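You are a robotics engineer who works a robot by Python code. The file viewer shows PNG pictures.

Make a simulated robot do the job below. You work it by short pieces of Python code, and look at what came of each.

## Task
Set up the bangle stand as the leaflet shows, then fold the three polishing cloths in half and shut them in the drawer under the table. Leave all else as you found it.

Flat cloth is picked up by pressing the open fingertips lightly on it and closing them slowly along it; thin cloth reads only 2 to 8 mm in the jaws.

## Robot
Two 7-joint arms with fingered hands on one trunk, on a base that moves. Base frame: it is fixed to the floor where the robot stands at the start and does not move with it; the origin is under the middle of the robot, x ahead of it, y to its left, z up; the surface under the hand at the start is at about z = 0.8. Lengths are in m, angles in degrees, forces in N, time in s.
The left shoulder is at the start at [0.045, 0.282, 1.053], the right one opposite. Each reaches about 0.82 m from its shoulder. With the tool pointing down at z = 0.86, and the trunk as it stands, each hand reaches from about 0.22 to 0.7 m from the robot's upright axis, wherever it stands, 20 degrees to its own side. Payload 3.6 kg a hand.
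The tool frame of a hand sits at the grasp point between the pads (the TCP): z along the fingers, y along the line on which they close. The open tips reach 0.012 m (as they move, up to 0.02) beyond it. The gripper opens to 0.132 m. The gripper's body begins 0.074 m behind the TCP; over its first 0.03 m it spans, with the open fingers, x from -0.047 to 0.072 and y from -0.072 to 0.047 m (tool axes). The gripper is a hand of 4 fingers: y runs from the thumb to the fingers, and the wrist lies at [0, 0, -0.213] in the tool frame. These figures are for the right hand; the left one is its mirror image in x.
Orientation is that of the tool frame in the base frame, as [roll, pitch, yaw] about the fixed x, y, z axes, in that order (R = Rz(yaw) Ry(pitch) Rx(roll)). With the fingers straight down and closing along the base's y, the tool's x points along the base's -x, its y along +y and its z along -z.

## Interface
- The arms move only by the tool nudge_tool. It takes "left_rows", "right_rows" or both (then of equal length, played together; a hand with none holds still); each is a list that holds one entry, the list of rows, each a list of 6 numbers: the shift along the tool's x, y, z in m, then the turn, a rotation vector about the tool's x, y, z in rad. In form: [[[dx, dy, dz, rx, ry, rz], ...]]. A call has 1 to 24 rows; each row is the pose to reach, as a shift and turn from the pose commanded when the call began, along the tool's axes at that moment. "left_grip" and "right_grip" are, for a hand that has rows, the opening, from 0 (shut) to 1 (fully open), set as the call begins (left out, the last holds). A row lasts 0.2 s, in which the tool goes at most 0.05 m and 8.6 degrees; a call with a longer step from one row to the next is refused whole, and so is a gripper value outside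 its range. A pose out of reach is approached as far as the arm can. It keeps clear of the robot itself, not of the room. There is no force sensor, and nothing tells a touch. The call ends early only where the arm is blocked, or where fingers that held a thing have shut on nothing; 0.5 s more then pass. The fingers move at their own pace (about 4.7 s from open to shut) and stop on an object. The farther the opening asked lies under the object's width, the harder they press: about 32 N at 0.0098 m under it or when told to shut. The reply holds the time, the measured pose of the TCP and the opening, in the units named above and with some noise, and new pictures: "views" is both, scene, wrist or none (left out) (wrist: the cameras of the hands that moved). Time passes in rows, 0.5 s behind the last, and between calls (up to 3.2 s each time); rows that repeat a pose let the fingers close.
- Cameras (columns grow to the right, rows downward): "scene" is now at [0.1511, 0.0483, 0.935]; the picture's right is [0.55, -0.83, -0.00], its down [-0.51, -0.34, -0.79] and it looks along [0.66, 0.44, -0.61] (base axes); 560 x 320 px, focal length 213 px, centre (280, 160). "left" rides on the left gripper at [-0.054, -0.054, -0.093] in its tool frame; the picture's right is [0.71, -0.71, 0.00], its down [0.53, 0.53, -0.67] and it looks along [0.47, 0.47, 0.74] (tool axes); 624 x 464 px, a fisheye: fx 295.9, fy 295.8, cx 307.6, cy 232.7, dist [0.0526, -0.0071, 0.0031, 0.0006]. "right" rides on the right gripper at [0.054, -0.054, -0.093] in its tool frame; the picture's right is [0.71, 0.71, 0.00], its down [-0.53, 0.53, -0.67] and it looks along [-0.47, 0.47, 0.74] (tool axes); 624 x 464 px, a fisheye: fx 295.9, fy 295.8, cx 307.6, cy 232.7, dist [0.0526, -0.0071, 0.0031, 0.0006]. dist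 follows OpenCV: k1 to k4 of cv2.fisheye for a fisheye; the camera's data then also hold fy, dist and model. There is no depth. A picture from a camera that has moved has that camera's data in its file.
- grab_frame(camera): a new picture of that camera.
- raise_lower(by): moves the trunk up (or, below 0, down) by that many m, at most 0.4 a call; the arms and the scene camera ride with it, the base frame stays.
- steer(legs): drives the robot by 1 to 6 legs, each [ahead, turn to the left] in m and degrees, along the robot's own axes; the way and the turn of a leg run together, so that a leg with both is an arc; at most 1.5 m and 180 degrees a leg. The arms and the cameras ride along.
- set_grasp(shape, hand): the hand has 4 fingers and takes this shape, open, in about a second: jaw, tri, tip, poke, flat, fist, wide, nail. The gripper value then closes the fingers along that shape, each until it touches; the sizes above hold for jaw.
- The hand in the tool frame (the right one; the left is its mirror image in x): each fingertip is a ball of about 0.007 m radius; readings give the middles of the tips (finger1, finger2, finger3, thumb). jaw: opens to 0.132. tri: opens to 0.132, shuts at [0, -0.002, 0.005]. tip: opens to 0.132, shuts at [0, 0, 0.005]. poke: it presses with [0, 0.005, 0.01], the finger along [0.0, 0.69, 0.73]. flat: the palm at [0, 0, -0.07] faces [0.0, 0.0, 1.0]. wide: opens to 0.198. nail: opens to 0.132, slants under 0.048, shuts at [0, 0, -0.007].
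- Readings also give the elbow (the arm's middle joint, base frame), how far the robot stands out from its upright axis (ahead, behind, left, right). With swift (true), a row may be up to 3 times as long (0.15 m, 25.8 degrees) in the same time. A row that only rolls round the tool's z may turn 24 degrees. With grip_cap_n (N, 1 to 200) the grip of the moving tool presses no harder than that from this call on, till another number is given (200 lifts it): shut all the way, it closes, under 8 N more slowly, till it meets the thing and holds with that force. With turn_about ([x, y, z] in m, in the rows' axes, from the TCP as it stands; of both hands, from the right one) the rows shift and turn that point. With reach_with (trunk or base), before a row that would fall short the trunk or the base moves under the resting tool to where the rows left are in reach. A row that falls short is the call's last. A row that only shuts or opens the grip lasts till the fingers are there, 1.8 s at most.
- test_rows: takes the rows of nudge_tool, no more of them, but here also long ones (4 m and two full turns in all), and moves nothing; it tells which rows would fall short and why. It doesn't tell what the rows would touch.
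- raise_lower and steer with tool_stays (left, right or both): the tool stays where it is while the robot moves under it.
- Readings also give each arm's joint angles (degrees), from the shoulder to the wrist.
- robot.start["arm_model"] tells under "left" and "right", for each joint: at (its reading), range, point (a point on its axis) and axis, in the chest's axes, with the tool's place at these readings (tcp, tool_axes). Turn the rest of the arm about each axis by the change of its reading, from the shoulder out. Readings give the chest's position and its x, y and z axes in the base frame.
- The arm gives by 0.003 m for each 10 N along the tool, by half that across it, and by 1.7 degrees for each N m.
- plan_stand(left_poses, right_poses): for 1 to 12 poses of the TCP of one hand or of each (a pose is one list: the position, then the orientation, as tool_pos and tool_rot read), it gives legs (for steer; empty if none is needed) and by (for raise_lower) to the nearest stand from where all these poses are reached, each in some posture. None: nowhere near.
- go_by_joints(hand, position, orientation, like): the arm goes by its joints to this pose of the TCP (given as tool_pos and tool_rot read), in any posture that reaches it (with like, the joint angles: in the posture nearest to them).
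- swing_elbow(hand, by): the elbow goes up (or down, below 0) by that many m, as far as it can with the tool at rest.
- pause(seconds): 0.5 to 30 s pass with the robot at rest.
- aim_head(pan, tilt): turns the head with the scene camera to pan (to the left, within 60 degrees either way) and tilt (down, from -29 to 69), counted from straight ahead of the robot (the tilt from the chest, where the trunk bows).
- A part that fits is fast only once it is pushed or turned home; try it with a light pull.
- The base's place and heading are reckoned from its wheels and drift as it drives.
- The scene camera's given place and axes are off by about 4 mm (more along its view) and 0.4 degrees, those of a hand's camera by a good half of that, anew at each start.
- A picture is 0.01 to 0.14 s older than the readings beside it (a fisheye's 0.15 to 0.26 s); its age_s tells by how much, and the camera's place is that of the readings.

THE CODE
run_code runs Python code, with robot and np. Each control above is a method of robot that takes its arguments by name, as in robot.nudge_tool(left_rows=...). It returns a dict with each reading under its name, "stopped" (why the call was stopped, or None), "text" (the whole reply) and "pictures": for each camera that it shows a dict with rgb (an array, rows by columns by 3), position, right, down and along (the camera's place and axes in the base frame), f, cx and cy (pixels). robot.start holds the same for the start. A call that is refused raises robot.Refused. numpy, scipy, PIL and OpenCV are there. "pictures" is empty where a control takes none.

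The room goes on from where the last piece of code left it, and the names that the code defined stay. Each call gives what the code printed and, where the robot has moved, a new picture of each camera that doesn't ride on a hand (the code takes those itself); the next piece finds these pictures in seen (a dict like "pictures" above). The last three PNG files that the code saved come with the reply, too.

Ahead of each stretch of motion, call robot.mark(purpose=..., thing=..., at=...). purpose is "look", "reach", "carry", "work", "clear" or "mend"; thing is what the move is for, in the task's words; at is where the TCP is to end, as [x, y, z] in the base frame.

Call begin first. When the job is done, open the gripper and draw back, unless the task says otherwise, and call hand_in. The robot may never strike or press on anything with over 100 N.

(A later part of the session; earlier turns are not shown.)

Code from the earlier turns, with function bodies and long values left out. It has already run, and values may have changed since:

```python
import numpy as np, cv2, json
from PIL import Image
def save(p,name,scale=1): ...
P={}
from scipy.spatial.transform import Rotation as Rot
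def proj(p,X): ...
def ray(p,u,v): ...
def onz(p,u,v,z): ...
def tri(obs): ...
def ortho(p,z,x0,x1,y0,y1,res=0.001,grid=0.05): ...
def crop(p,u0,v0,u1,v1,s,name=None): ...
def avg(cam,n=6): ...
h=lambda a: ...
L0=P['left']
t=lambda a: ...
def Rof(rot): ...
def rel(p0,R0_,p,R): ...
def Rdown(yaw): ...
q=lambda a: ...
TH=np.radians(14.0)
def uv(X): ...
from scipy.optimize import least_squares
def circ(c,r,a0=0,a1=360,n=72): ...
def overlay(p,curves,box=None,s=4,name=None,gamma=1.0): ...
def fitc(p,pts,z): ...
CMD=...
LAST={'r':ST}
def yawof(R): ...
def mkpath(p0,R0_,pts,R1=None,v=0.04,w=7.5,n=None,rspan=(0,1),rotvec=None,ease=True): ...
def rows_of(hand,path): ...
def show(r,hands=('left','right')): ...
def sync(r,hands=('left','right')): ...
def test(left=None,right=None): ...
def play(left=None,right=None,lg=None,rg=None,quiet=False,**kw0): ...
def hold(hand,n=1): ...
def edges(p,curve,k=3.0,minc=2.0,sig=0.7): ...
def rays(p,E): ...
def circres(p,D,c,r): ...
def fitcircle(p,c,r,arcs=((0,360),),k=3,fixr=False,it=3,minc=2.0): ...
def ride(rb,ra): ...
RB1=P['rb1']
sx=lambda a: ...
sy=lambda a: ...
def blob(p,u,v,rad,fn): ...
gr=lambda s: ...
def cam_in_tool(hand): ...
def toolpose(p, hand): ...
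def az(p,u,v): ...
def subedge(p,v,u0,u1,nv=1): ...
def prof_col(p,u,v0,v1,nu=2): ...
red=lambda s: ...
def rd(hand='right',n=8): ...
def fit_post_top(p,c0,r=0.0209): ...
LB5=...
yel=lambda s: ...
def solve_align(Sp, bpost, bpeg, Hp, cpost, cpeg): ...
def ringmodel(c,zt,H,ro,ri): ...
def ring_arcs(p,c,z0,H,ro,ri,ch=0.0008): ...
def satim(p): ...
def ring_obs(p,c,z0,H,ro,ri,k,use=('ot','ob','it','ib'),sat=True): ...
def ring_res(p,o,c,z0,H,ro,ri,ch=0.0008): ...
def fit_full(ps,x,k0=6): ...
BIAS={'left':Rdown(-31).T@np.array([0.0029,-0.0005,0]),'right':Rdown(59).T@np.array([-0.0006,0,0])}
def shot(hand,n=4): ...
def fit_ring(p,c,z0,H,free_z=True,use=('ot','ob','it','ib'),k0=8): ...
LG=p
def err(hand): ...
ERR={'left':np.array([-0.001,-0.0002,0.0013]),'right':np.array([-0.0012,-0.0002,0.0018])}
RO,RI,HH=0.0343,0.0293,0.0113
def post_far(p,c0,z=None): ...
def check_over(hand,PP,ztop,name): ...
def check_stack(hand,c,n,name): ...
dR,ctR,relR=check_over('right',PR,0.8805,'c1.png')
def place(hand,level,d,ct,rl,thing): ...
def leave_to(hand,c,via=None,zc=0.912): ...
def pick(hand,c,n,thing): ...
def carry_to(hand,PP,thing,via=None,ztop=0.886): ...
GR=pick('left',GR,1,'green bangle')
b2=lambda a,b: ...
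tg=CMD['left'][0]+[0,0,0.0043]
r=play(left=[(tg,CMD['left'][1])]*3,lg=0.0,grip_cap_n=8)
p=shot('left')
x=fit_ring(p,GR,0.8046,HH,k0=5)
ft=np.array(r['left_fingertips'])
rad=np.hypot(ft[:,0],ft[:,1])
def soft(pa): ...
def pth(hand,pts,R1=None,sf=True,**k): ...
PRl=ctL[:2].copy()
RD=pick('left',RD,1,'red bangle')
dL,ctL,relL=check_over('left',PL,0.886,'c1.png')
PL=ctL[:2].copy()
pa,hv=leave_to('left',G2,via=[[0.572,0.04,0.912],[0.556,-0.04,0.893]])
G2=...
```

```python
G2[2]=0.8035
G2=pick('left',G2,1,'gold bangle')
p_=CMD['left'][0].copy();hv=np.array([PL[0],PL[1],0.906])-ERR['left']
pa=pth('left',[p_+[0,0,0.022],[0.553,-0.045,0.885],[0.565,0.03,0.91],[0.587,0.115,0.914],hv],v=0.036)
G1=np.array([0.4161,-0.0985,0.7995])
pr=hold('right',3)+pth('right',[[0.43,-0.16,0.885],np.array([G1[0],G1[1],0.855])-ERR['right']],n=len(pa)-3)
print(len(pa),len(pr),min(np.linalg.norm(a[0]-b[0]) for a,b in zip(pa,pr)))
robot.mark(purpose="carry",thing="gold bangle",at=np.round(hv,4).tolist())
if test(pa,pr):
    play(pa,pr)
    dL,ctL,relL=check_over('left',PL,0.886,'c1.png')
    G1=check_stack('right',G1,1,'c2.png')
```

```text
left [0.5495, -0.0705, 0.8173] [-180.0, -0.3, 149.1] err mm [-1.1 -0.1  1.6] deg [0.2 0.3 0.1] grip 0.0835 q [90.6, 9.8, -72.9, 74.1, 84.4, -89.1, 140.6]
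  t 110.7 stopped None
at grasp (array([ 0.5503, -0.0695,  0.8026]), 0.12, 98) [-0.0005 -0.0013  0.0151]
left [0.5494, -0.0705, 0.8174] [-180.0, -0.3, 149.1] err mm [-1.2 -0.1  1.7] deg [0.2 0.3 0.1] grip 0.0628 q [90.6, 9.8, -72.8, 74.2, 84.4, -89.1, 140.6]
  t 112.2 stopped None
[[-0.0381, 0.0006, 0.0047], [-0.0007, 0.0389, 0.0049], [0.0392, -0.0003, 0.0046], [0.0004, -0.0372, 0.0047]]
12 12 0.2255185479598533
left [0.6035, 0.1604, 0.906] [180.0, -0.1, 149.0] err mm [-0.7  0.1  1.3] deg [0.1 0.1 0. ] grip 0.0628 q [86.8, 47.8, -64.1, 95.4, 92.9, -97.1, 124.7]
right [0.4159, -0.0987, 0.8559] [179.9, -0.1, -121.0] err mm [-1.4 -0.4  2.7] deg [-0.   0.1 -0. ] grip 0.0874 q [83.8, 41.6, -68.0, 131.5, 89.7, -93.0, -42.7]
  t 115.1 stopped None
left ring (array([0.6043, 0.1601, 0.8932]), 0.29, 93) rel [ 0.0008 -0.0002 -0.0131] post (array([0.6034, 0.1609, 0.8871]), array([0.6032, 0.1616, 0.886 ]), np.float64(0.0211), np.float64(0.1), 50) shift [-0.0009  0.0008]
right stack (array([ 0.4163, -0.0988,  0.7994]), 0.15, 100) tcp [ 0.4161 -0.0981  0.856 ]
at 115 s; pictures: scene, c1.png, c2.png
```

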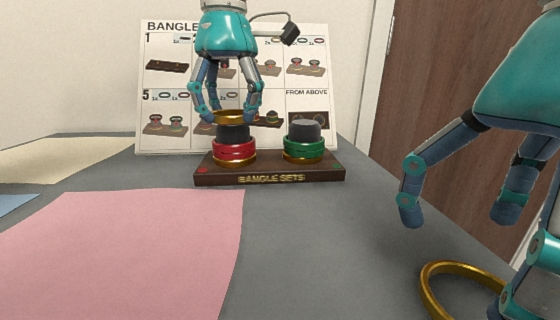

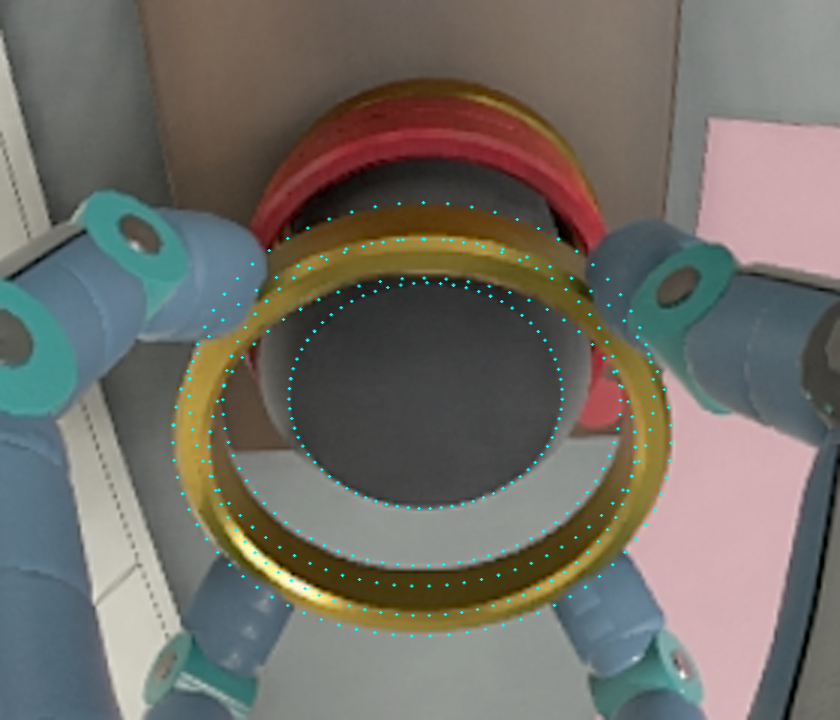

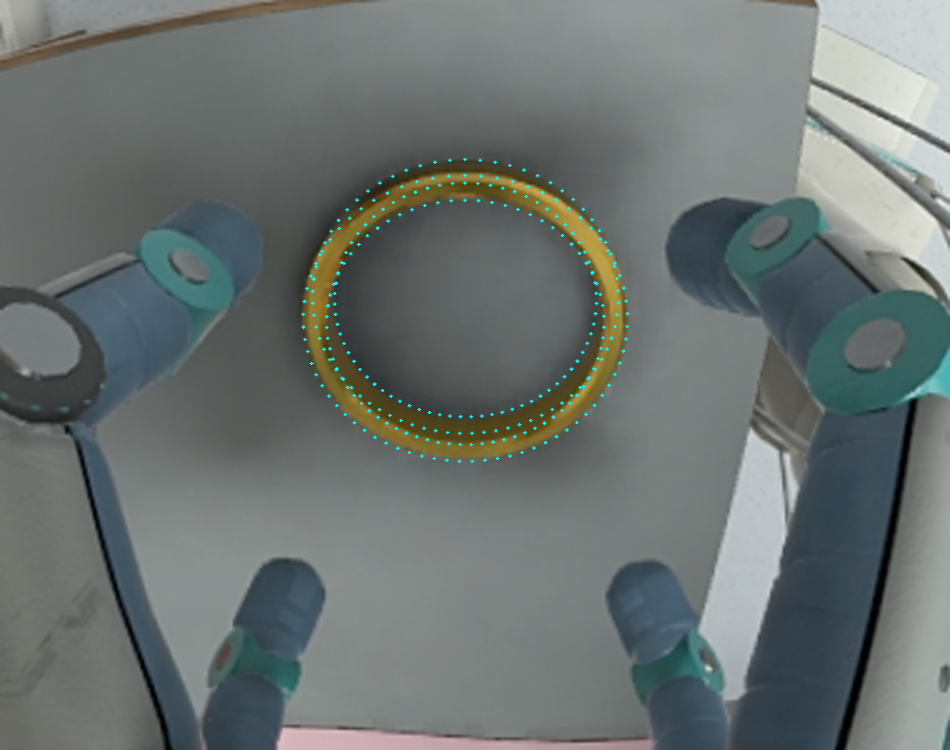

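```python
p_=CMD['left'][0].copy();p_[:2]+=dL*0.8
tl=np.array([p_[0],p_[1],ctL[2]-0.0615+3*HH-relL[2]+0.0008-ERR['left'][2]])
tr=np.array([G1[0]+0.0016,G1[1]+0.0004,0.8108])
pr=pth('right',[[tr[0],tr[1],0.83],tr],v=0.018)
pa=pth('left',[[p_[0],p_[1],0.895],tl],n=len(pr))
robot.mark(purpose="carry",thing="gold bangle",at=np.round(tl,4).tolist())
r=play(pa,pr,rg=0.083)
p=shot('right');x=fit_ring(p,G1,G1[2],HH,k0=5);print('gold',x,p['tcp']-x[0]);RG1=p
assert err('left')[2]<0.005 and err('right')[2]<0.0042
robot.mark(purpose="reach",thing="gold bangle",at=np.round(tr,4).tolist())
r=play(hold('left',1),hold('right',1),lg=0.088,rg=0.0,grip_cap_n=8);print(r['right_fingertips'])
```

```text
left [0.6024, 0.1608, 0.8748] [-180.0, 0.0, 149.1] err mm [-1.1 -0.1  2.6] deg [-0.   0.   0.1] grip 0.0628 q [83.7, 47.3, -65.4, 96.3, 90.0, -94.5, 124.9]
right [0.4159, -0.0983, 0.8133] [179.9, -0.1, -120.9] err mm [-2.   0.1  2.5] deg [-0.   0.1  0.1] grip 0.0827 q [79.4, 40.3, -72.8, 130.8, 82.1, -90.7, -43.4]
  t 116.3 stopped None
gold (array([ 0.4166, -0.0987,  0.7994]), 0.15, 100) [-0.0003  0.0008  0.014 ]
left [0.6025, 0.1609, 0.8733] [-180.0, -0.1, 149.1] err mm [-1.  -0.   1.1] deg [0.1 0.1 0.1] grip 0.0866 q [83.6, 47.2, -65.5, 96.3, 89.9, -94.4, 124.9]
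right [0.4163, -0.0984, 0.8133] [179.9, -0.1, -121.0] err mm [-1.6 -0.   2.5] deg [-0.   0.1 -0. ] grip 0.064 q [79.4, 40.4, -72.8, 130.8, 82.1, -90.8, -43.4]
  t 118.5 stopped None
[[0.0379, 0.0001, 0.0051], [-0.0002, 0.0394, 0.0051], [-0.0377, 0.0001, 0.0053], [-0.0004, -0.0375, 0.0051]]
at 119 s; pictures: scene
```

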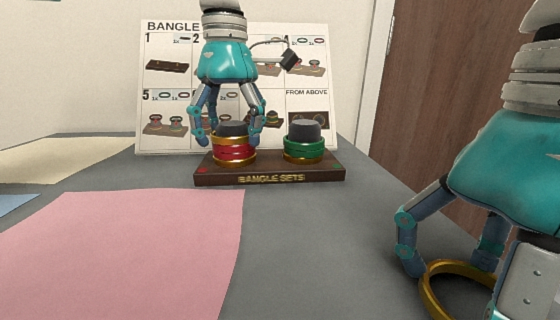

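```python
ims=[ortho(p,0.0,-1.6,1.2,-1.3,1.6,0.004,0.2) for p in (L0,P['lb1'],RG1,LB5)]
Image.fromarray(np.vstack([np.hstack(ims[:2]),np.hstack(ims[2:])])).save('c1.png')
save(RG1,'c2.png',2)
def orthoT(p,z,u0,u1,v0,v1,res=0.001,grid=0.05):
    q=dict(p);M=Rot.from_rotvec([0,0,-TH]).as_matrix()
    for k in ('position','right','down','along'): q[k]=M@p[k]
    return ortho(q,z,u0,u1,v0,v1,res,grid)
Image.fromarray(np.hstack([orthoT(P['lb1'],0.8045,0.25,0.9,-0.05,0.6,0.0008),orthoT(LB5,0.8045,0.25,0.9,-0.1,0.55,0.0008)])).save('c3.png')
```

```text
at 119 s; pictures: c1.png, c2.png, c3.png
```

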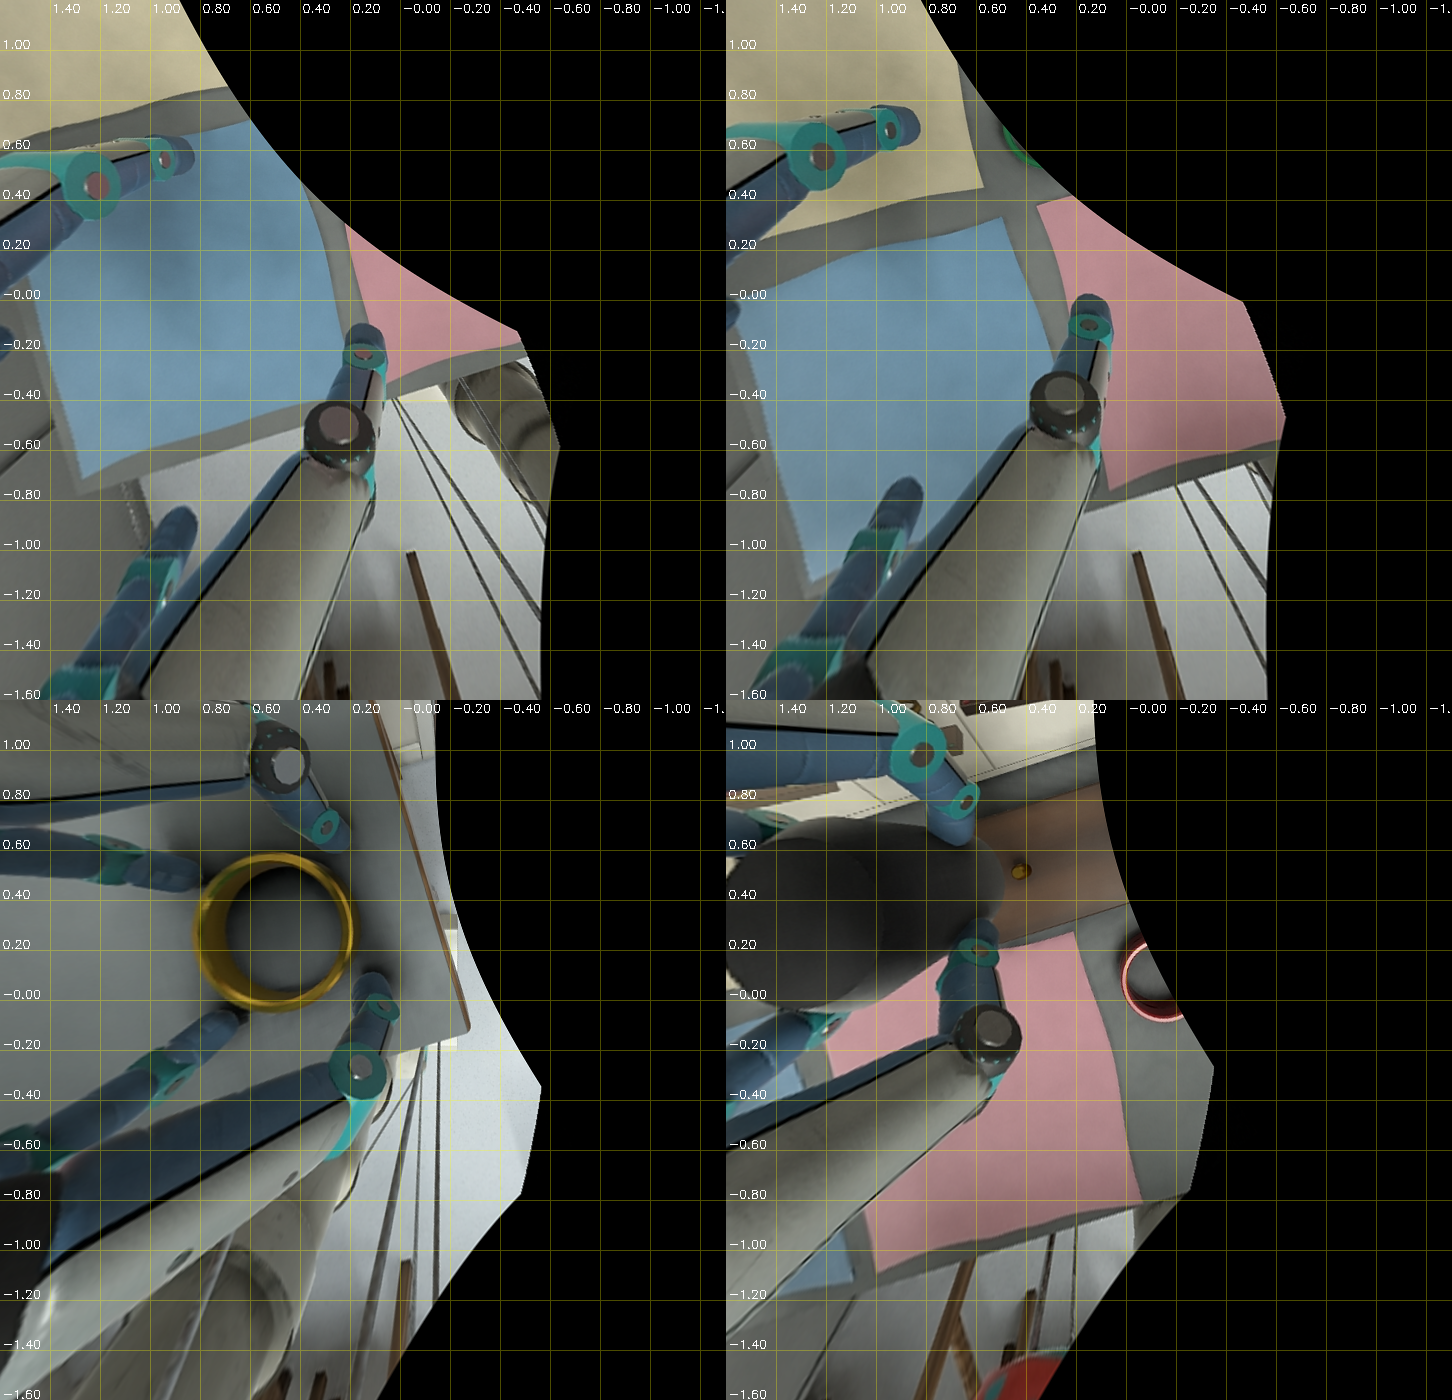

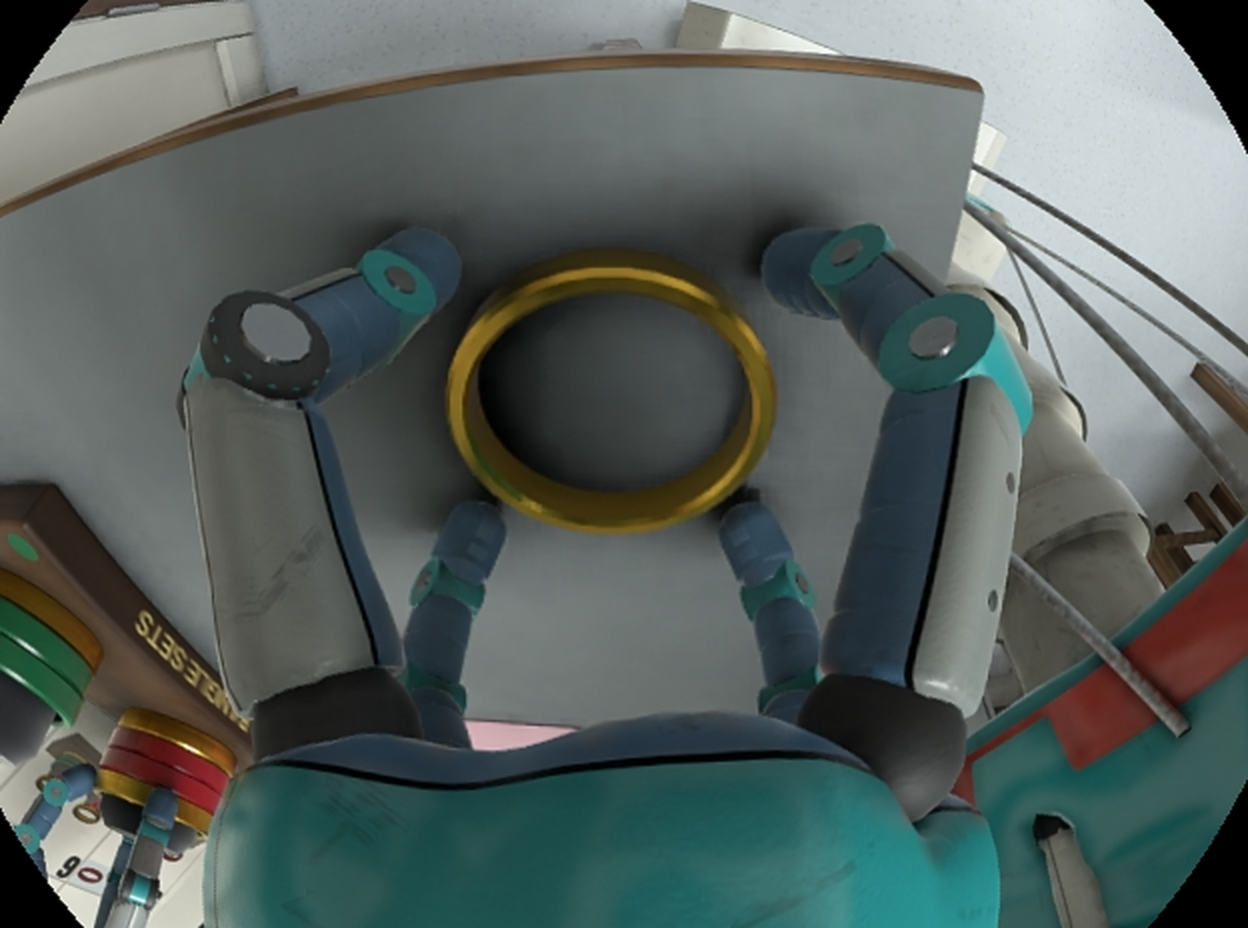

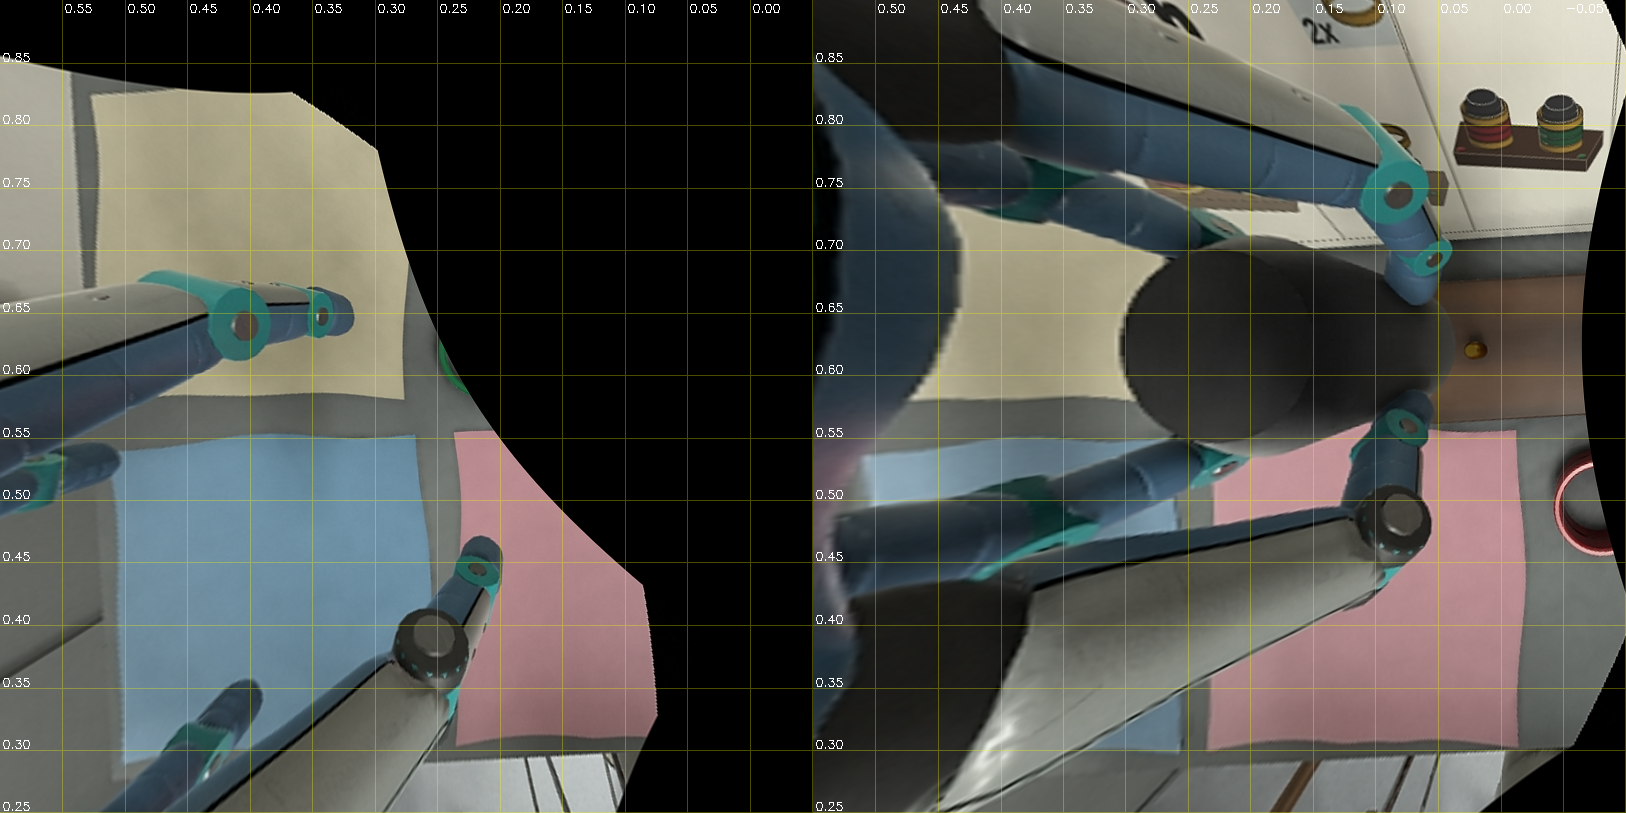

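```python
q0=CMD['right'][0].copy();p_=CMD['left'][0].copy()
PR=ctR[:2].copy()
pr=pth('right',[q0+[0,0,0.025],[0.47,-0.07,0.895],[0.58,0.01,0.908],np.array([PR[0],PR[1],0.902])-ERR['right']],v=0.035)
pa=pth('left',[[p_[0],p_[1],0.9],[0.585,0.19,0.925],[0.47,0.33,0.95]],n=len(pr))
robot.mark(purpose="carry",thing="gold bangle",at=[PR[0],PR[1],0.902])
print(len(pr),len(pa),min(np.linalg.norm(a[0]-b[0]) for a,b in zip(pa,pr)))
if test(pa,pr):
    play(pa,pr)
    dR,ctR,relR=check_over('right',PR,0.8812,'c1.png')
    LC1=shot('left');save(LC1,'c2.png',2)
```

```text
13 13 0.28102360295464074
left [0.4689, 0.3304, 0.9515] [179.8, 0.1, 149.0] err mm [-1.1  0.4  1.5] deg [ 0.1 -0.2  0. ] grip 0.0866 q [76.4, 89.8, -51.9, 128.1, 108.2, -95.3, 117.6]
right [0.6341, 0.0505, 0.902] [179.8, -0.2, -120.9] err mm [-1.4 -0.4  1.8] deg [-0.1  0.3  0.1] grip 0.064 q [100.2, 9.3, -67.6, 51.7, 89.6, -95.6, -86.8]
  t 121.6 stopped None
right ring (array([0.6343, 0.0502, 0.889 ]), 0.21, 95) rel [ 0.0001 -0.001  -0.0132] post (array([0.6343, 0.0501, 0.8814]), array([0.6343, 0.0502, 0.8812]), np.float64(0.0209), np.float64(0.09), 50) shift [ 0.     -0.0001]
at 122 s; pictures: scene, c1.png, c2.png
```

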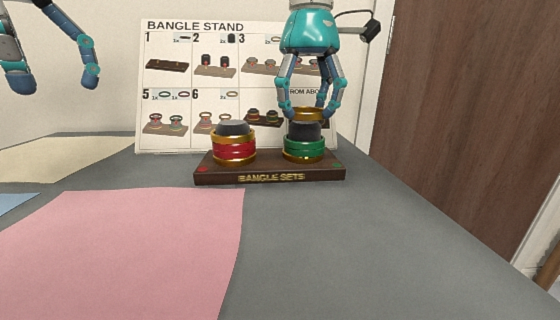

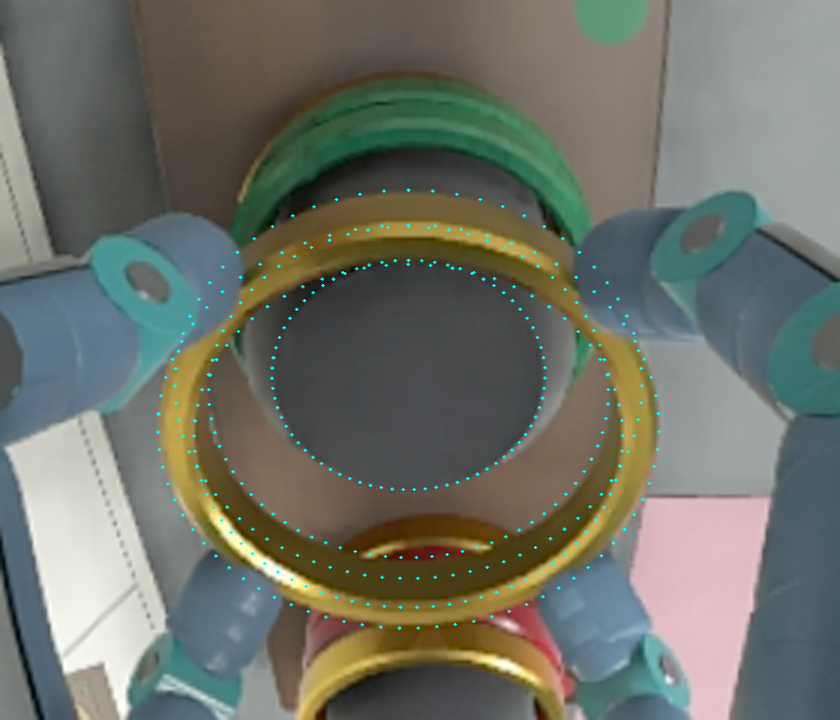

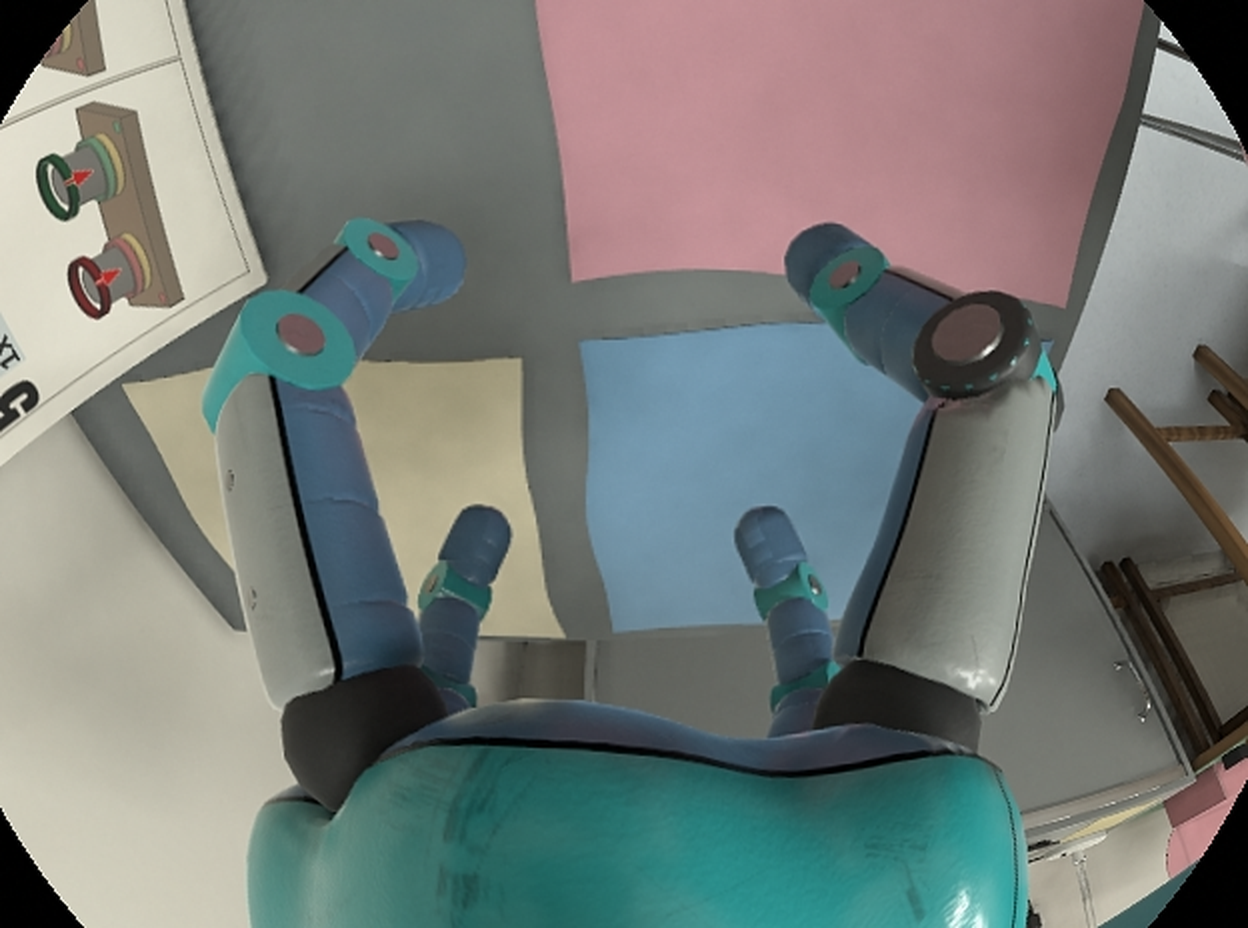

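```python
HH=0.0116
place('right',3,dR,ctR,relR,'gold bangle')
q0=CMD['right'][0].copy()
robot.mark(purpose="clear",thing="bangle stand",at=[0.5,-0.14,0.95])
pr=pth('right',[[q0[0],q0[1],0.897],[0.615,0.025,0.922],[0.5,-0.14,0.95]],v=0.035)
if test(right=pr): r=play(right=pr)
S=avg('scene',8);crop(S,180,100,355,195,8,'c3.png');SF=S
RC1=shot('right');save(RC1,'c2.png',2)
ims=[ortho(p,0.0,-1.6,1.2,-1.3,1.6,0.004,0.2) for p in (LC1,RC1)]
Image.fromarray(np.hstack(ims)).save('c1.png')
```

```text
right [0.6336, 0.0508, 0.8694] [179.8, -0.2, -120.9] err mm [-1.9 -0.   2.5] deg [-0.1  0.3  0.1] grip 0.064 q [97.6, 8.9, -70.6, 52.6, 89.3, -92.0, -86.3]
  t 122.7 stopped None
right [0.4986, -0.1401, 0.9523] [179.8, -0.1, -120.9] err mm [-1.4 -0.1  2.3] deg [0.  0.2 0.1] grip 0.0866 q [88.8, 50.9, -57.7, 116.7, 101.6, -101.0, -63.1]
  t 126.5 stopped None
at 127 s; pictures: scene, c3.png, c2.png, c1.png
```

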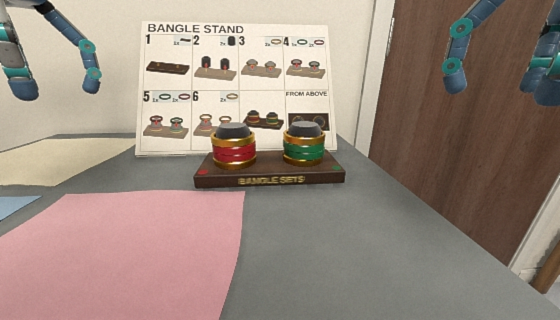

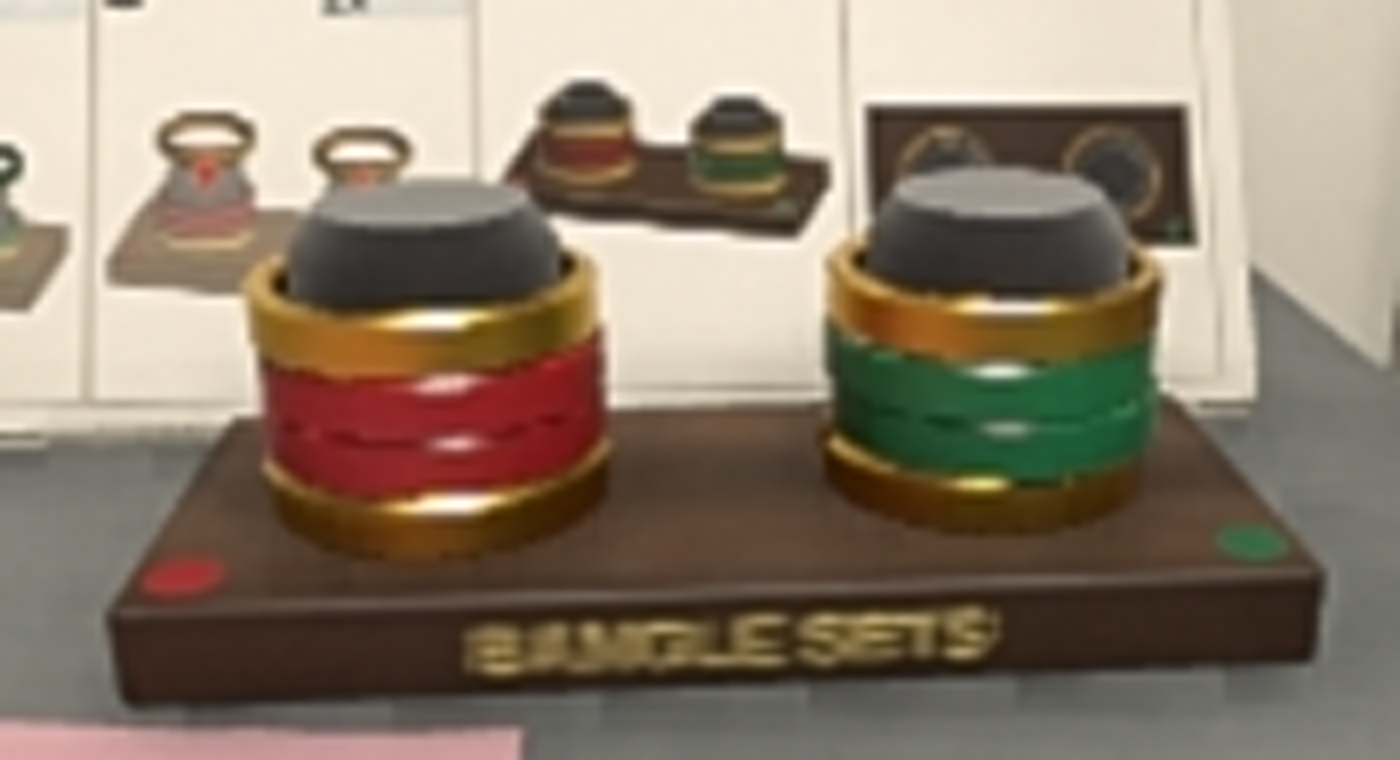

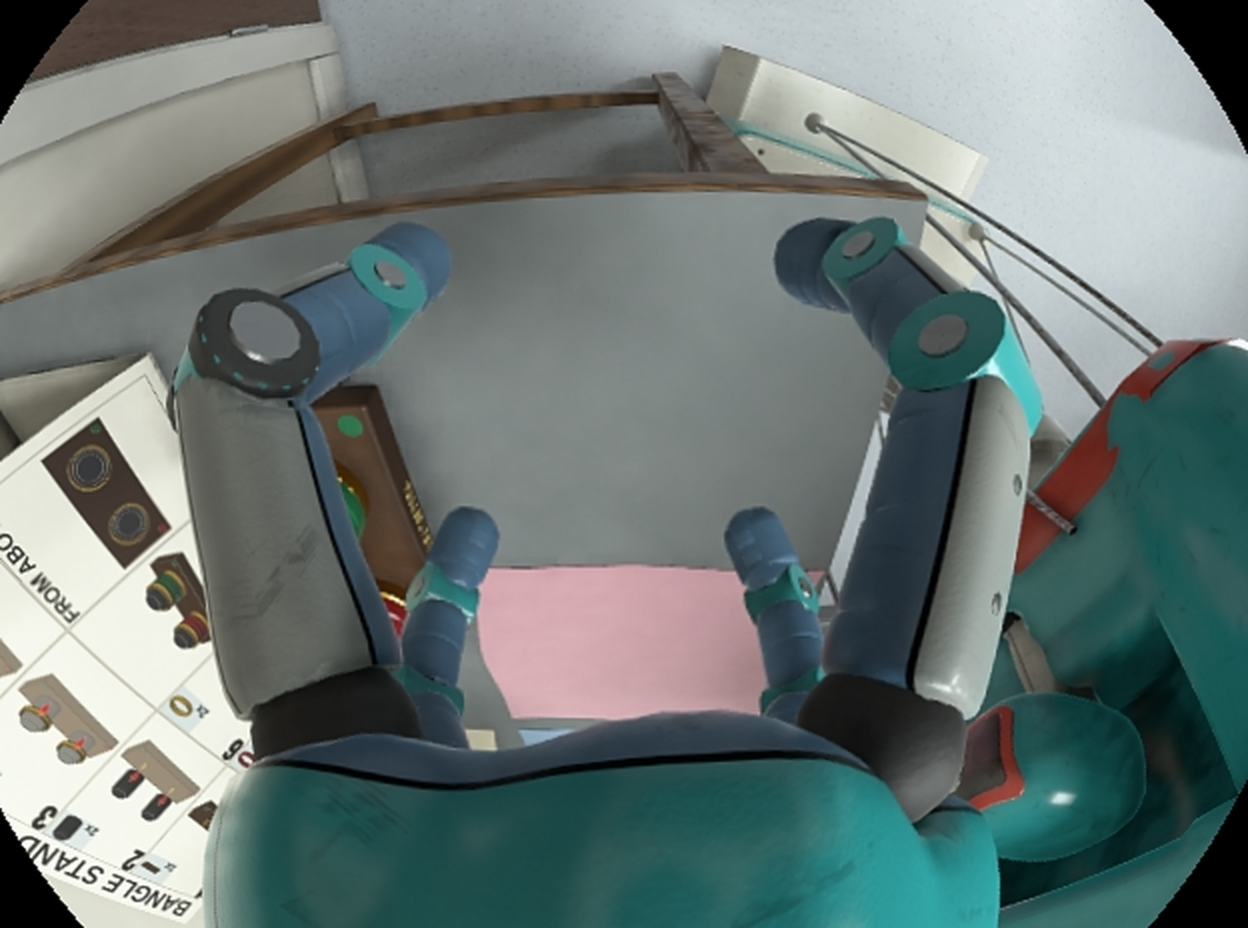

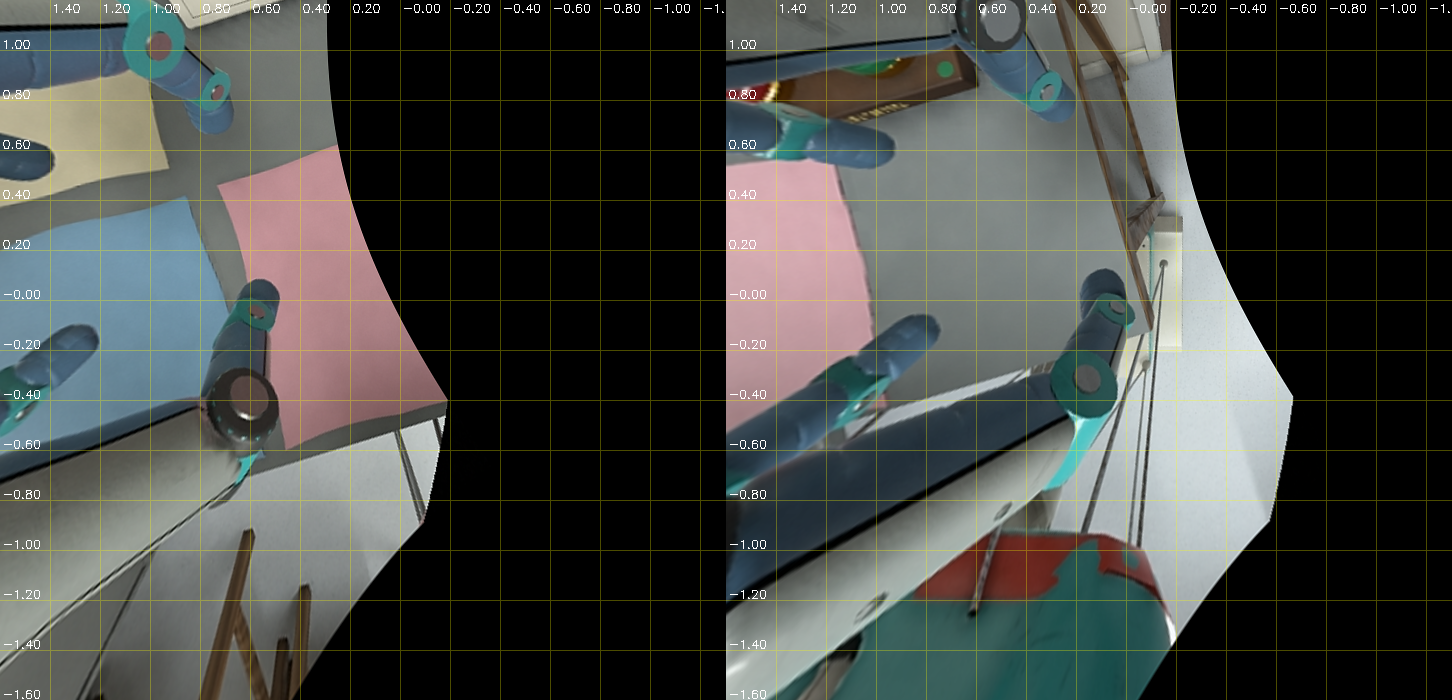

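```python
print('rod end',tri([(RG1,h(1183),h(731)),(RC1,h(1073),h(527))]))
print('neck',tri([(RG1,h(1050),h(828)),(RC1,h(1013),h(626)),(RB1,h(1189),h(438)),(LG,h(1218),h(677))]))
# chest lower edge: intersect rays with planes x=const
for p,pts in ((RG1,[(970,760),(1050,700),(1120,636),(1200,570),(1245,517)]),(RC1,[(1030,492),(1080,435),(1130,380),(1165,342)]),(RB1,[(978,552),(1050,465),(1120,385),(1200,265)])):
    for xx in (0.22,0.24):
        print(xx,[np.round((lambda d:p['position']+d*(xx-p['position'][0])/d[0])(ray(p,h(a),h(b)))[1:],3).tolist() for a,b in pts])
# table front edge
E=[onz(RG1,h(981),h(95),0.7995),onz(RG1,h(950),h(275),0.7995),onz(RC1,h(925),h(203),0.7995),onz(RC1,h(828),h(568),0.7995),onz(LC1,h(1158),h(5),0.8045),onz(LC1,h(1062),h(372),0.8045)]
lb=dict(P['lb1']);lb['position']=lb['position']+Rdown(0.4)@BIAS['left']
E+=[onz(lb,h(768),h(662),0.8045),onz(lb,h(1040),h(440),0.8045)]
E=np.array(E);print(E);k=np.polyfit(E[:,1],E[:,0],1);print(np.degrees(np.arctan(-k[0])),k, E[:,0]-np.polyval(k,E[:,1]))
```

```text
rod end (array([ 0.223 , -0.0749,  0.8699]), [[2.5, -1.4], [-1.3, 0.9]])
neck (array([0.211 , 0.0001, 0.8778]), [[3.8, 1.8], [-2.5, -2.7], [3.9, 1.5], [-3.6, 0.2]])
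0.22 [[0.027, 0.832], [-0.025, 0.83], [-0.066, 0.827], [-0.105, 0.828], [-0.128, 0.826]]
0.24 [[0.009, 0.839], [-0.039, 0.837], [-0.076, 0.834], [-0.111, 0.836], [-0.132, 0.834]]
0.22 [[-0.064, 0.829], [-0.112, 0.831], [-0.155, 0.836], [-0.184, 0.84]]
0.24 [[-0.074, 0.844], [-0.119, 0.846], [-0.159, 0.85], [-0.186, 0.854]]
0.22 [[0.152, 0.82], [0.073, 0.819], [0.008, 0.824], [-0.07, 0.824]]
0.24 [[0.138, 0.835], [0.065, 0.833], [0.004, 0.838], [-0.069, 0.838]]
[[ 0.3679 -0.1825  0.7995]
 [ 0.3558 -0.147   0.7995]
 [ 0.3667 -0.1839  0.7995]
 [ 0.2937  0.0589  0.7995]
 [ 0.2758  0.1507  0.8045]
 [ 0.2117  0.3364  0.8045]
 [ 0.1492  0.5617  0.8045]
 [ 0.2203  0.3223  0.8045]]
16.312146856603352 [-0.2927  0.3137] [ 0.0008 -0.0009 -0.0008 -0.0027  0.0062 -0.0035 -0.0001  0.001 ]
at 127 s; pictures: none, as the robot has not moved
```

```python
TH=np.radians(16.3);U=np.array([np.cos(TH),np.sin(TH),0]);V=np.array([-np.sin(TH),np.cos(TH),0])
B0=np.array([0.1188,0.0008,0])
def Rpitch(psi,t,head=0):
    # tool down with yaw psi, then fingers swung ahead by t degrees; all turned by head about z
    return Rot.from_rotvec([0,0,np.radians(head)]).as_matrix()@Rot.from_rotvec([0,-np.radians(t),0]).as_matrix()@Rdown(psi)
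def chain(hand,poses):
    p,R=CMD[hand];out=[]
    for p1,R1 in poses:
        out+=mkpath(p,R,[p1],R1,n=4,ease=False);p,R=np.array(p1),R1
    return out
for x0 in (0.59,0.64):
  for t in (75,):
    R=Rpitch(90,t)
    print(x0,t,test(right=chain('right',[(B0+[x0-0.08,-0.115,0.75],R),(B0+[x0,-0.115,0.733],R),(B0+[x0-0.25,-0.115,0.733],R)])))
print('cloth')
for psiL in (-90,):
  for (yl,yr) in ((-0.03,-0.235),(0.24,0.035)):
    for (dl,dr) in ((0.05,-0.155),(0.09,-0.115)):
        L=chain('left',[(B0+[0.51,yl,0.815],Rdown(psiL)),(B0+[0.48,yl,0.95],Rdown(psiL)),(B0+[0.36,dl,0.9],Rdown(psiL)),(B0+[0.25,dl,0.73],Rdown(psiL))])
        R=chain('right',[(B0+[0.51,yr,0.815],Rdown(90)),(B0+[0.48,yr,0.95],Rdown(90)),(B0+[0.36,dr,0.9],Rdown(90)),(B0+[0.25,dr,0.73],Rdown(90))])
        print(psiL,yl,dl,test(L,R))
```

```text
0.59 75 True
0.64 75 True
cloth
-90 -0.03 0.05 True
-90 -0.03 0.09 True
-90 0.24 0.05 True
-90 0.24 0.09 True
at 127 s; pictures: scene
```

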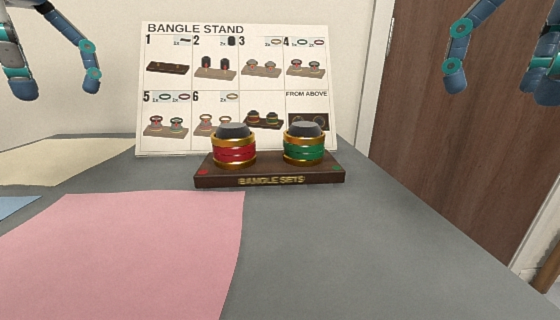

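```python
def arc(s,d,a):
    x,y,h_=s;a=np.radians(a);ch=d*(np.sinc(a/2/np.pi));return (x+ch*np.cos(h_+a/2),y+ch*np.sin(h_+a/2),h_+a)
def scurve(s,goal):
    def res(k):
        e=arc(arc(s,k[0],k[1]),k[2],np.degrees(goal[2]-s[2])-k[1]);return [e[0]-goal[0],e[1]-goal[1],(k[0]-k[2])*0.1]
    f=least_squares(res,[-0.2,-20,-0.2],x_scale=[0.1,10,0.1]);k=f.x
    return [[round(k[0],4),round(k[1],2)],[round(k[2],4),round(np.degrees(goal[2]-s[2])-k[1],2)]]
rb=LAST['r'];s=rb['robot x, y, heading'];s=(s[0],s[1],np.radians(s[2]))
g=-0.30*U+0.225*V;legs=scurve(s,(g[0],g[1],TH));print(g,legs)
legs=[[float(a),float(b)] for a,b in legs]
robot.mark(purpose="reach",thing="drawer",at=(g+0.38*U-0.14*V+[0,0,0.95]).round(3).tolist())
r=robot.steer(legs=legs);LAST['r']=r;ride(rb,r);show(r);print(r['robot x, y, heading'],r['stopped'])
r2=robot.aim_head(pan=0,tilt=25)
SD=avg('scene',8);save(SD,'c1.png',3)
```

```text
[-0.3511  0.1318  0.    ] [[np.float64(-0.2518), np.float64(-39.38)], [np.float64(-0.2518), np.float64(55.58)]]
left [-0.1083, 0.5294, 0.9511] [179.8, 0.1, 165.7] err mm [-1.2 -0.2  1.2] deg [ 0.2 -0.1  0. ] grip 0.0866 q [75.5, 89.9, -52.1, 128.4, 107.6, -94.5, 117.5]
right [0.0564, 0.0881, 0.9526] [179.8, -0.1, -104.1] err mm [-1.3 -0.5  2.3] deg [-0.   0.2  0.1] grip 0.0866 q [88.9, 50.8, -57.7, 116.8, 101.5, -101.0, -62.9]
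  t 132.0 stopped None
[-0.3521, 0.1079, 16.8] None
at 133 s; pictures: scene, c1.png
```

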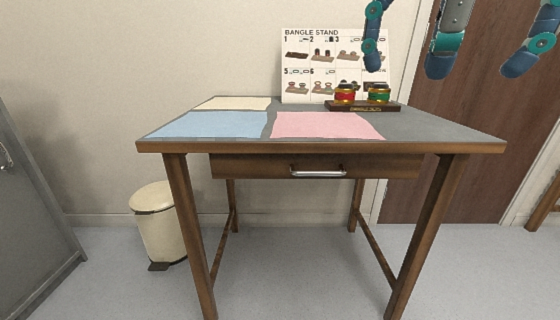

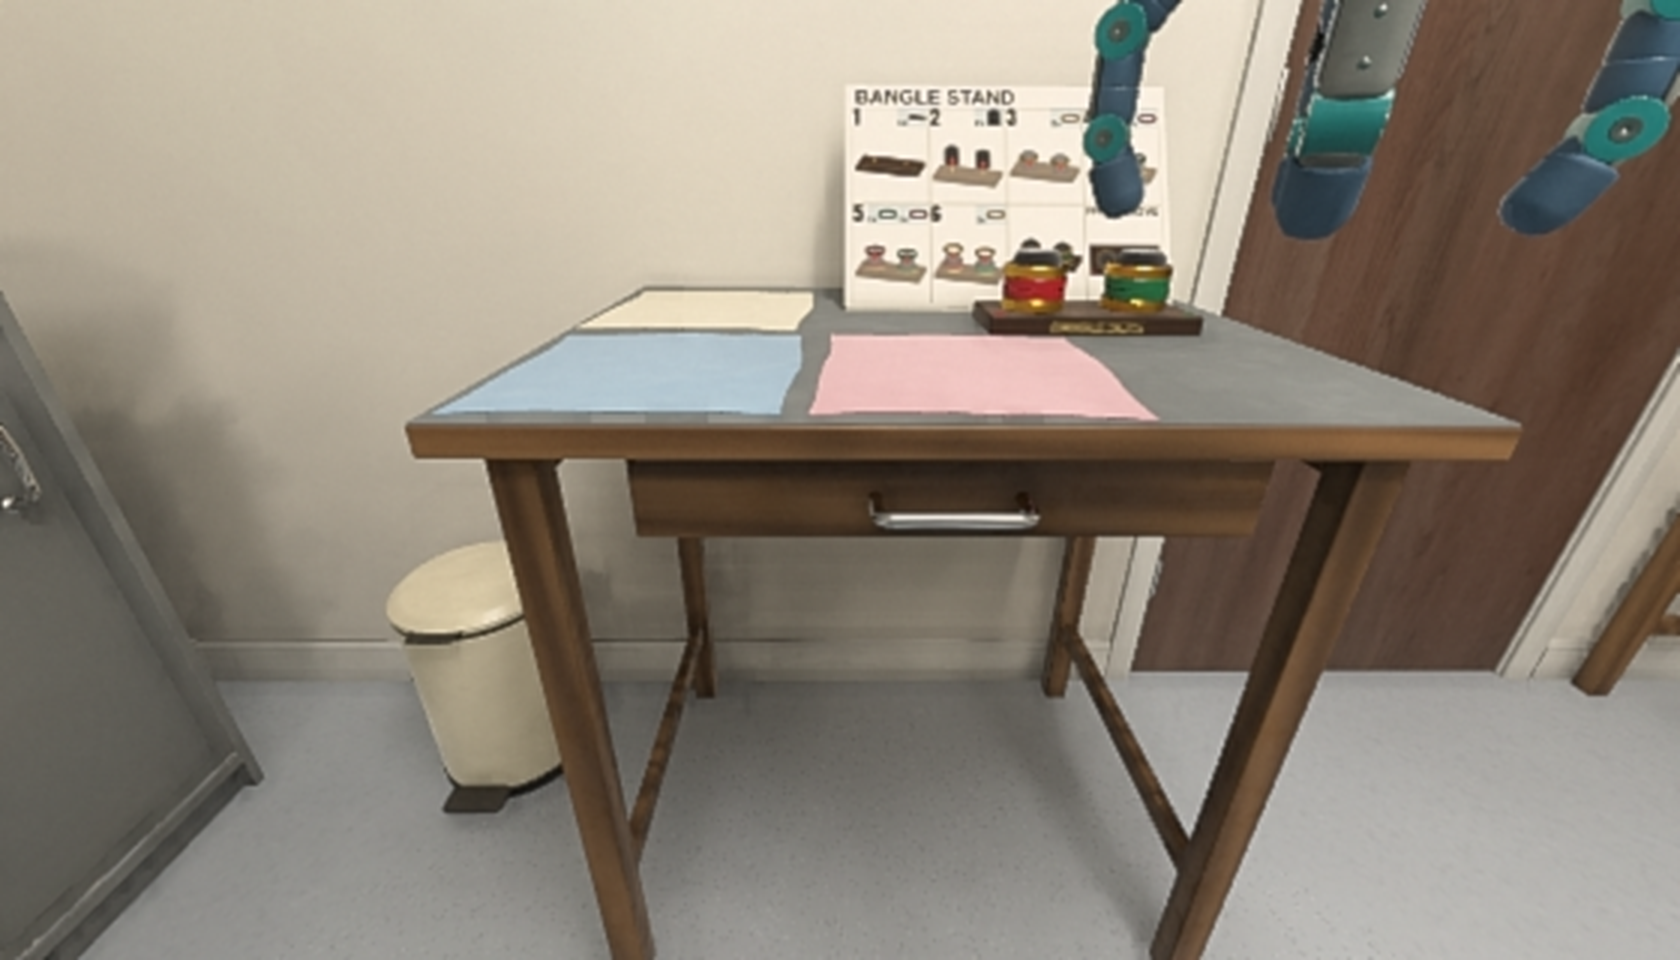

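```python
print(SD['position'],SD['along'])
for z in (0.80,0.803,0.806):
    A=onz(SD,t_(406) if False else 406/3-1/3,425/3-1/3,z);B=onz(SD,1521/3-1/3,424/3-1/3,z)
    print(z,uv(A),uv(B),np.linalg.norm(A-B),np.degrees(np.arctan2(-(A-B)[0],(A-B)[1])))
def onu(p,a,b,u):
    d=ray(p,a,b);return p['position']+d*(u-p['position']@U)/(d@U)
T3=lambda a:a/3-1/3
for n,(a,b),u in (('edge bot',(960,460),0.301),('bar L',(875,521),0.29),('bar R',(1037,521),0.29),('bar top',(955,513),0.29),('bar bot',(955,530),0.29),('rootL',(874,499),0.33),('rootR',(1023,499),0.33),('front BL',(638,536),0.33),('front BR',(1254,536),0.33)):
    print(n,uv(onu(SD,T3(a),T3(b),u)))
crop(SD,270,140,370,190,14,'c1.png')
```

```text
[-0.1853  0.1619  0.9586] [ 0.8666  0.2635 -0.4237]
0.8 [0.2987 0.5263 0.8   ] [ 0.3095 -0.2812  0.8   ] 0.8076012375028568 17.06228825992353
0.803 [0.2906 0.5203 0.803 ] [ 0.3011 -0.272   0.803 ] 0.792325047638364 17.062288259923523
0.806 [0.2824 0.5142 0.806 ] [ 0.2928 -0.2627  0.806 ] 0.777048857773871 17.062288259923537
edge bot [0.301  0.1243 0.7734]
bar L [0.29   0.1863 0.7279]
bar R [0.29   0.0648 0.7286]
bar top [0.29   0.1267 0.735 ]
bar bot [0.29   0.1256 0.7205]
rootL [0.33   0.1856 0.7263]
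rootR [0.33   0.0652 0.727 ]
front BL [0.33   0.3823 0.6906]
front BR [ 0.33   -0.1294  0.6937]
at 133 s; pictures: c1.png
```

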